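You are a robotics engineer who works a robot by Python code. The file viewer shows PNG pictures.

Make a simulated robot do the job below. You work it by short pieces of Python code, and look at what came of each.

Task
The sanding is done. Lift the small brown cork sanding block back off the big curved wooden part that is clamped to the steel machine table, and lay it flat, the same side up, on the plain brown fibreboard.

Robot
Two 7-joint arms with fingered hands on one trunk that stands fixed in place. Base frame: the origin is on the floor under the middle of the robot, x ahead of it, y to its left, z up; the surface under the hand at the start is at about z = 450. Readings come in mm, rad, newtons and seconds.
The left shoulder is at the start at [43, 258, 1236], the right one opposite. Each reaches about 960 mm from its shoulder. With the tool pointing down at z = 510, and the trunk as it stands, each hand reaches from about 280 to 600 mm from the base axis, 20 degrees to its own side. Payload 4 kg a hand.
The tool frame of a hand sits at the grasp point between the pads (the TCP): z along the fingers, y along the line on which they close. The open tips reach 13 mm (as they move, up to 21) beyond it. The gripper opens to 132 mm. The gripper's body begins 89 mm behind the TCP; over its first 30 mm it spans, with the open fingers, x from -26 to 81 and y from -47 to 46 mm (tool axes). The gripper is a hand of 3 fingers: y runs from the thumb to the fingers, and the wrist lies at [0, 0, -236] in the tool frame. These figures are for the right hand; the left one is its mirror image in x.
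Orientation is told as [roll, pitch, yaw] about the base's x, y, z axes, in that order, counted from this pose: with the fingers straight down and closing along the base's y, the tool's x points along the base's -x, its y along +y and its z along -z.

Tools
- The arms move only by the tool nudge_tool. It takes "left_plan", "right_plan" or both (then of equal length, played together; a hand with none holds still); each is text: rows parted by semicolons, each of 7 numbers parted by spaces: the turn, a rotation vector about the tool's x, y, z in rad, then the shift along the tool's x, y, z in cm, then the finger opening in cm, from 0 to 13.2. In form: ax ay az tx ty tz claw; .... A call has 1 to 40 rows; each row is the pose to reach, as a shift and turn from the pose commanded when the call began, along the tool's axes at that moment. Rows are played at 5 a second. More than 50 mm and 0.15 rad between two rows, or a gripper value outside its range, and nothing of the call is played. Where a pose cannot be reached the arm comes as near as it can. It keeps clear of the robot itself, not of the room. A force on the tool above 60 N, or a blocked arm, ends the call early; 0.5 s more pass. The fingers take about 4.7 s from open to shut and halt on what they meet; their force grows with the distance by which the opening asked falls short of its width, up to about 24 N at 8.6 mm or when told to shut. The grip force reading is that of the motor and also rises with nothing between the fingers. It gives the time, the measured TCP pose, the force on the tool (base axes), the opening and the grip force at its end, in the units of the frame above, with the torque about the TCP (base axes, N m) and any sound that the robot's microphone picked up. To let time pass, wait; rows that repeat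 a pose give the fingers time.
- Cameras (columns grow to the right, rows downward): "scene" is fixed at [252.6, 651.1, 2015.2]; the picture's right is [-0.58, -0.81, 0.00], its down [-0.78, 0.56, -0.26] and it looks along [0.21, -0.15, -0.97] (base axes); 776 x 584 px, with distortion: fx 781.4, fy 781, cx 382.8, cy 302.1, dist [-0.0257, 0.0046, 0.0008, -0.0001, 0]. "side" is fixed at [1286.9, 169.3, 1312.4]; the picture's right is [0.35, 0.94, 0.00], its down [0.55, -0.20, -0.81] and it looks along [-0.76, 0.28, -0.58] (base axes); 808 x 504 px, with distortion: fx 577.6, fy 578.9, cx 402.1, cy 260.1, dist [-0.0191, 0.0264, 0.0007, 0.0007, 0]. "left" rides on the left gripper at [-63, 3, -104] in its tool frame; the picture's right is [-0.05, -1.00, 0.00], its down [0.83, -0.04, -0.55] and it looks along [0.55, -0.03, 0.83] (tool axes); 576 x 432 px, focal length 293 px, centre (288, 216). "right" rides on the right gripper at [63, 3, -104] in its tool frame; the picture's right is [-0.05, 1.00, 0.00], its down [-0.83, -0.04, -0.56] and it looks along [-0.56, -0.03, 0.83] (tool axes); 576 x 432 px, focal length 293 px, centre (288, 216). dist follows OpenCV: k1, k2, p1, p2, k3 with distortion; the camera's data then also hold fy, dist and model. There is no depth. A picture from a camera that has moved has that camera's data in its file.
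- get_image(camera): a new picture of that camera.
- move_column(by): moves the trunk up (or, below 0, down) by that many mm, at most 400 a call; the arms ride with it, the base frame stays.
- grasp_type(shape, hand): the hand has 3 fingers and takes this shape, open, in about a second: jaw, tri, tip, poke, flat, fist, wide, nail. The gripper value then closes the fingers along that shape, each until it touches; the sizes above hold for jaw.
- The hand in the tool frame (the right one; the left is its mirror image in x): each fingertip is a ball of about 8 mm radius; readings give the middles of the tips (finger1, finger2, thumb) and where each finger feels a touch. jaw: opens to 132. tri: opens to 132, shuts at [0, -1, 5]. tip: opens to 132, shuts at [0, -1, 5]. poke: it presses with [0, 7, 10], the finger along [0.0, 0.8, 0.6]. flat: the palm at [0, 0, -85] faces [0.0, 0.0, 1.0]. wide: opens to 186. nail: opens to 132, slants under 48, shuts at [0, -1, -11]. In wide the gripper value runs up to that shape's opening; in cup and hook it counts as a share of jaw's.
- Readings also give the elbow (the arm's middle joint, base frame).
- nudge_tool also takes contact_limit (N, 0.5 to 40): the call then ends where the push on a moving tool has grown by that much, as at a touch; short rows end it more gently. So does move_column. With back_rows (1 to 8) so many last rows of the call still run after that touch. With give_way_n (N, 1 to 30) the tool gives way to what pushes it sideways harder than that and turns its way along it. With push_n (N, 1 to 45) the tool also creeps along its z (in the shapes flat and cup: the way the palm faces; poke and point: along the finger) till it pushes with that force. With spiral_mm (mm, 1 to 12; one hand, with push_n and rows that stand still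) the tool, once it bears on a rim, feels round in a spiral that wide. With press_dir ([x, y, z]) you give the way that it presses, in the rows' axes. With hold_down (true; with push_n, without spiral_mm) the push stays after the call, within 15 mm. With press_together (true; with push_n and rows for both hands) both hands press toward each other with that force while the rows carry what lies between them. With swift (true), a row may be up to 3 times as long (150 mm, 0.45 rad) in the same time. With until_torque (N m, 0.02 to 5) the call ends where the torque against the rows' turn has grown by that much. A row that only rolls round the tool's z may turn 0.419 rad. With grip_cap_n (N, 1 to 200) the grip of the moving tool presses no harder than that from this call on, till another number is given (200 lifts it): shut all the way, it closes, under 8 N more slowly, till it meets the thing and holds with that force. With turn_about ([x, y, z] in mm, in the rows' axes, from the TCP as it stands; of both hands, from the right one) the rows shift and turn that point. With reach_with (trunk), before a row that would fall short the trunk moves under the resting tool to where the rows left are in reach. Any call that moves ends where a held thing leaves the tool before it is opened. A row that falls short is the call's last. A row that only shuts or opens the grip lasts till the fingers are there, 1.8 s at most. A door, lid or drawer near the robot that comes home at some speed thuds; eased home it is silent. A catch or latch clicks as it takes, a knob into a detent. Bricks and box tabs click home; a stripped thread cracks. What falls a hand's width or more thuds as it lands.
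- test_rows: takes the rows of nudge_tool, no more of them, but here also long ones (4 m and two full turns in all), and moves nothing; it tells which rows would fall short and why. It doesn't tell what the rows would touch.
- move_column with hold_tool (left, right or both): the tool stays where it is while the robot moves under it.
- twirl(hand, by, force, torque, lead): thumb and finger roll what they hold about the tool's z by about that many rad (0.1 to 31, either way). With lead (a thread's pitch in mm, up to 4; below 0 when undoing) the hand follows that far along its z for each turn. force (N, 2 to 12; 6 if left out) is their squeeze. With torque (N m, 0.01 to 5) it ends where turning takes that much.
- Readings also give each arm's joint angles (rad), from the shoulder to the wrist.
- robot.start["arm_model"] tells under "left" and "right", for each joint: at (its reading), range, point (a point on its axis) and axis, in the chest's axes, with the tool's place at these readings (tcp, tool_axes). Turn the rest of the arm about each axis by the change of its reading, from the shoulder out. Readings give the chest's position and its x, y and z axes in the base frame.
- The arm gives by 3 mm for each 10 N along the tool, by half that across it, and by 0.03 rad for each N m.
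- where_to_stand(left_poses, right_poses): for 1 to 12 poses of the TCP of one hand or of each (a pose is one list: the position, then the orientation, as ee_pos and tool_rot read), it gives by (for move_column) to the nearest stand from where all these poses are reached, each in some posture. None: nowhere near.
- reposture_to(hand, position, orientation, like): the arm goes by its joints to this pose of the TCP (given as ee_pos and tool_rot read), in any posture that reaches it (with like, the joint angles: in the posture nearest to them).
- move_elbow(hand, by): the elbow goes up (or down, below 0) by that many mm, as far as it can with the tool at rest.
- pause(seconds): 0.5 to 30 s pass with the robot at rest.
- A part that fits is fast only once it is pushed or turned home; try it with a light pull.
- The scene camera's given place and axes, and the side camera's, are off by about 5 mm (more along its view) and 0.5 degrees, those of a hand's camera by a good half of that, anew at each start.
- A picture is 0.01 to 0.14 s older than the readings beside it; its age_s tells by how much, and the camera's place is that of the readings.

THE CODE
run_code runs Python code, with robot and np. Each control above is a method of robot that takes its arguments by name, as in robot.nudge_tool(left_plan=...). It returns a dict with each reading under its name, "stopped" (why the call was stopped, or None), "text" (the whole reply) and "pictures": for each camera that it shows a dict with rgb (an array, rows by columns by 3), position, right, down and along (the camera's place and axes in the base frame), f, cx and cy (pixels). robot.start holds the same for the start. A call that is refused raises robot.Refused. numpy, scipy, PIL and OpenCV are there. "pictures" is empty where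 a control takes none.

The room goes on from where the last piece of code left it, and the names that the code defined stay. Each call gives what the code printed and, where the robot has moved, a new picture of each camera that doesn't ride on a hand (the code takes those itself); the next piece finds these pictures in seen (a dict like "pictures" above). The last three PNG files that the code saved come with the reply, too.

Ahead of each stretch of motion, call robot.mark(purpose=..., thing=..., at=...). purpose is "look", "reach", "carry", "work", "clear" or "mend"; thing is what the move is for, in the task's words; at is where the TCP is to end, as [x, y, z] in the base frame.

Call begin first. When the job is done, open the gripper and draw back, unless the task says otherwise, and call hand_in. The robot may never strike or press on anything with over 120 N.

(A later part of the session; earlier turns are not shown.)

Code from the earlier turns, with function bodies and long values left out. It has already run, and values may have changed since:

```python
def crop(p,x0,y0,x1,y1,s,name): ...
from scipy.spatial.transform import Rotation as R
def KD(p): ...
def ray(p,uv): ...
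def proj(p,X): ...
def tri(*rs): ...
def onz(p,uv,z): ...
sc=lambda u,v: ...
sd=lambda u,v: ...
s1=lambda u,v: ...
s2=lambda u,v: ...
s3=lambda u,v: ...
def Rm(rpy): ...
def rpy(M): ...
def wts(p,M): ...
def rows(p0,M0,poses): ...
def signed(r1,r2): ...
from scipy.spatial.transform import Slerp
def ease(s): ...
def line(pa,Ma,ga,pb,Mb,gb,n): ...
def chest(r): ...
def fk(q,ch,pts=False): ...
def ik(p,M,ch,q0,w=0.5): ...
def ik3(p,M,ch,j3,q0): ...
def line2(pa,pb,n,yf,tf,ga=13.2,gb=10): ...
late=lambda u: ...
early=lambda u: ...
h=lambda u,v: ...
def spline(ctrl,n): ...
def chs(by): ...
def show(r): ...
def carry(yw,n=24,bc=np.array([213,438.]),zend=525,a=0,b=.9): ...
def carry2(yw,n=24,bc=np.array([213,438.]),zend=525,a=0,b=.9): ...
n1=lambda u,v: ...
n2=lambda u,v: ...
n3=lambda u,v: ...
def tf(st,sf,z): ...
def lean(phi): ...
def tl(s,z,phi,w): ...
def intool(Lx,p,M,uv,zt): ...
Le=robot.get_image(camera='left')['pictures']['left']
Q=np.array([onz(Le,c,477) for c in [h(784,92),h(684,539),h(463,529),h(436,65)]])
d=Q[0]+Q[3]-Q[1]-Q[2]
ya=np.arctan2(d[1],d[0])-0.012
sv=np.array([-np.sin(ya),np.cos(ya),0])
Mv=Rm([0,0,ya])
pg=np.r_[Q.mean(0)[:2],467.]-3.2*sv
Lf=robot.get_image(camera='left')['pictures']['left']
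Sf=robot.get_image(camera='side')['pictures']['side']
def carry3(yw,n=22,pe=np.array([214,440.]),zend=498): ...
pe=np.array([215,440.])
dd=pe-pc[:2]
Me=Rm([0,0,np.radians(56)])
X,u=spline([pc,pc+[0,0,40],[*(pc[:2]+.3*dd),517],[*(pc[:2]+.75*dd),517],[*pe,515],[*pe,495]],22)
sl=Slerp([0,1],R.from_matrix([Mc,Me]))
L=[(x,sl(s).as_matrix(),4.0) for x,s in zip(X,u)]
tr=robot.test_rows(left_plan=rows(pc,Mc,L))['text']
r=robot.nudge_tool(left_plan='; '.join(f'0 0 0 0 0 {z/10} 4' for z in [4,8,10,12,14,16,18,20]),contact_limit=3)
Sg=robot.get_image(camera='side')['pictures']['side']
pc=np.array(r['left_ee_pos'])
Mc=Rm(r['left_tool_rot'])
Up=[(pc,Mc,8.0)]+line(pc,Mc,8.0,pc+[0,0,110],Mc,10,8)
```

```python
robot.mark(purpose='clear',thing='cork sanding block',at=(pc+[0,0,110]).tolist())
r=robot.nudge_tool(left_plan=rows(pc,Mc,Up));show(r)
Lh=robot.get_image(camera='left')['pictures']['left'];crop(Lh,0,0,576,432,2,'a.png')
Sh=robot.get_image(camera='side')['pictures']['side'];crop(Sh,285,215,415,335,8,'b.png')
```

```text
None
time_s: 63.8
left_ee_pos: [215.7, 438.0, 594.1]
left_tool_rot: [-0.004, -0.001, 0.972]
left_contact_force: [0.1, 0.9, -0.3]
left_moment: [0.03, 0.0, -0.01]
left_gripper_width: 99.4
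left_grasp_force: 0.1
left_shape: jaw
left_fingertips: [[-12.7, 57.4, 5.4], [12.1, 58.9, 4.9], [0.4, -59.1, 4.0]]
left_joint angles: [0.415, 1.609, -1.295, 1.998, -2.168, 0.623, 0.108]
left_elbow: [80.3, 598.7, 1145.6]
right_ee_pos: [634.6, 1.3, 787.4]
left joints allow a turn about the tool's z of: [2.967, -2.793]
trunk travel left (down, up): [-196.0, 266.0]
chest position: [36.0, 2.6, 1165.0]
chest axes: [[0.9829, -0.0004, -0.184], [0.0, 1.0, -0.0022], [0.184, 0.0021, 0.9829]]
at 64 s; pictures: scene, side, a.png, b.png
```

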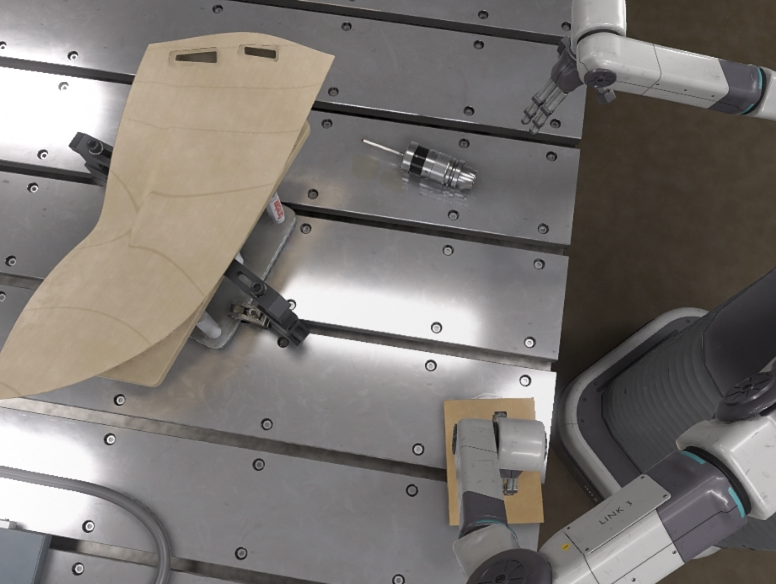

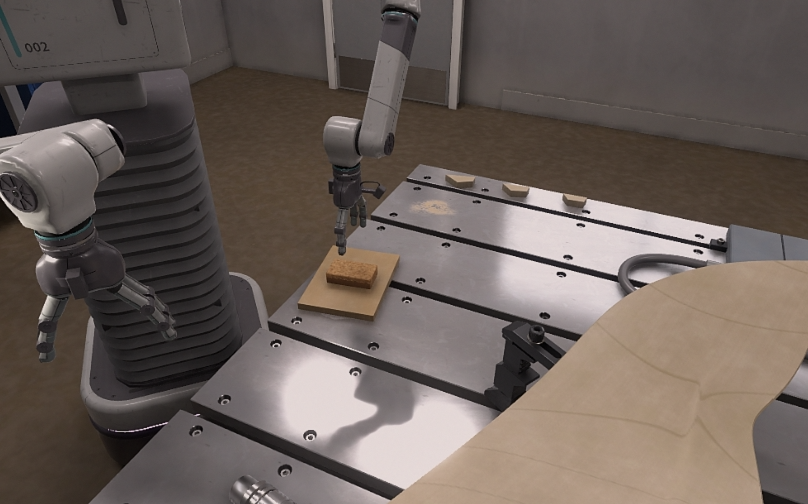

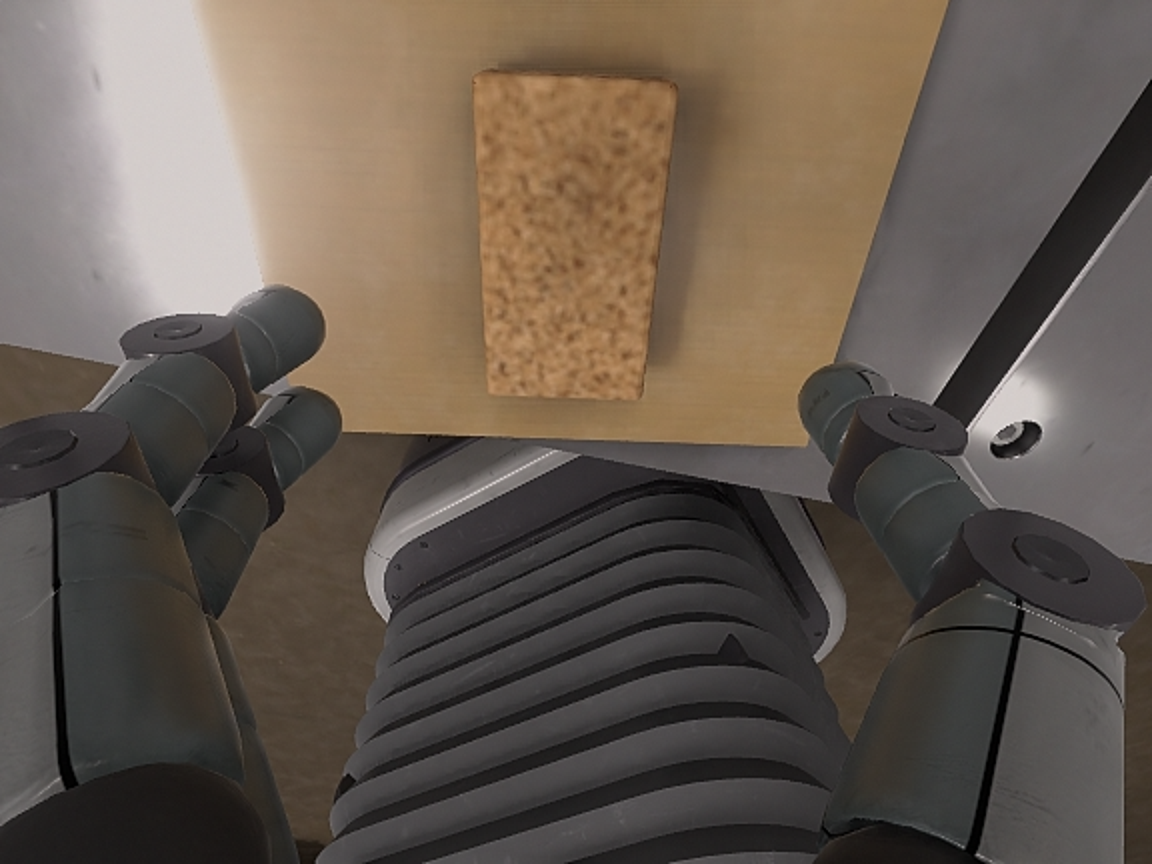

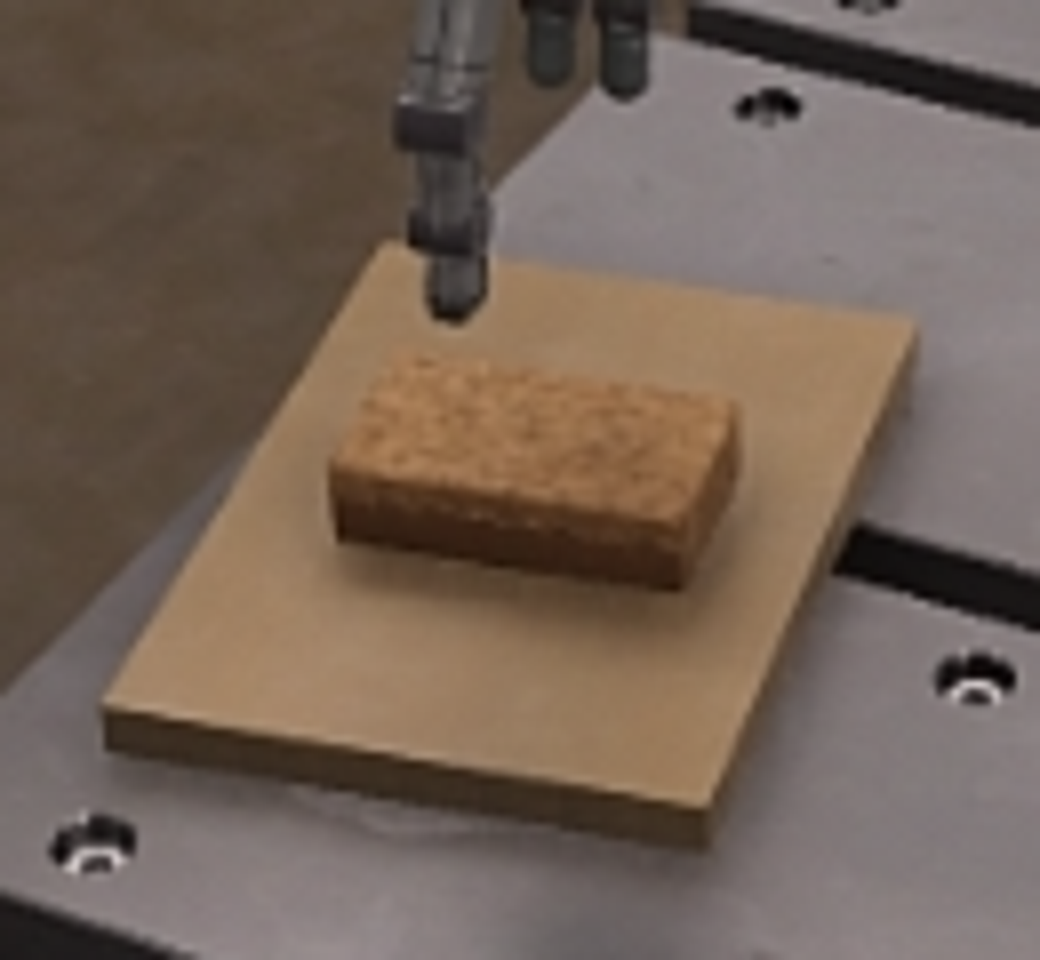

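Request:
hand_in()

```text
Handed in.
```

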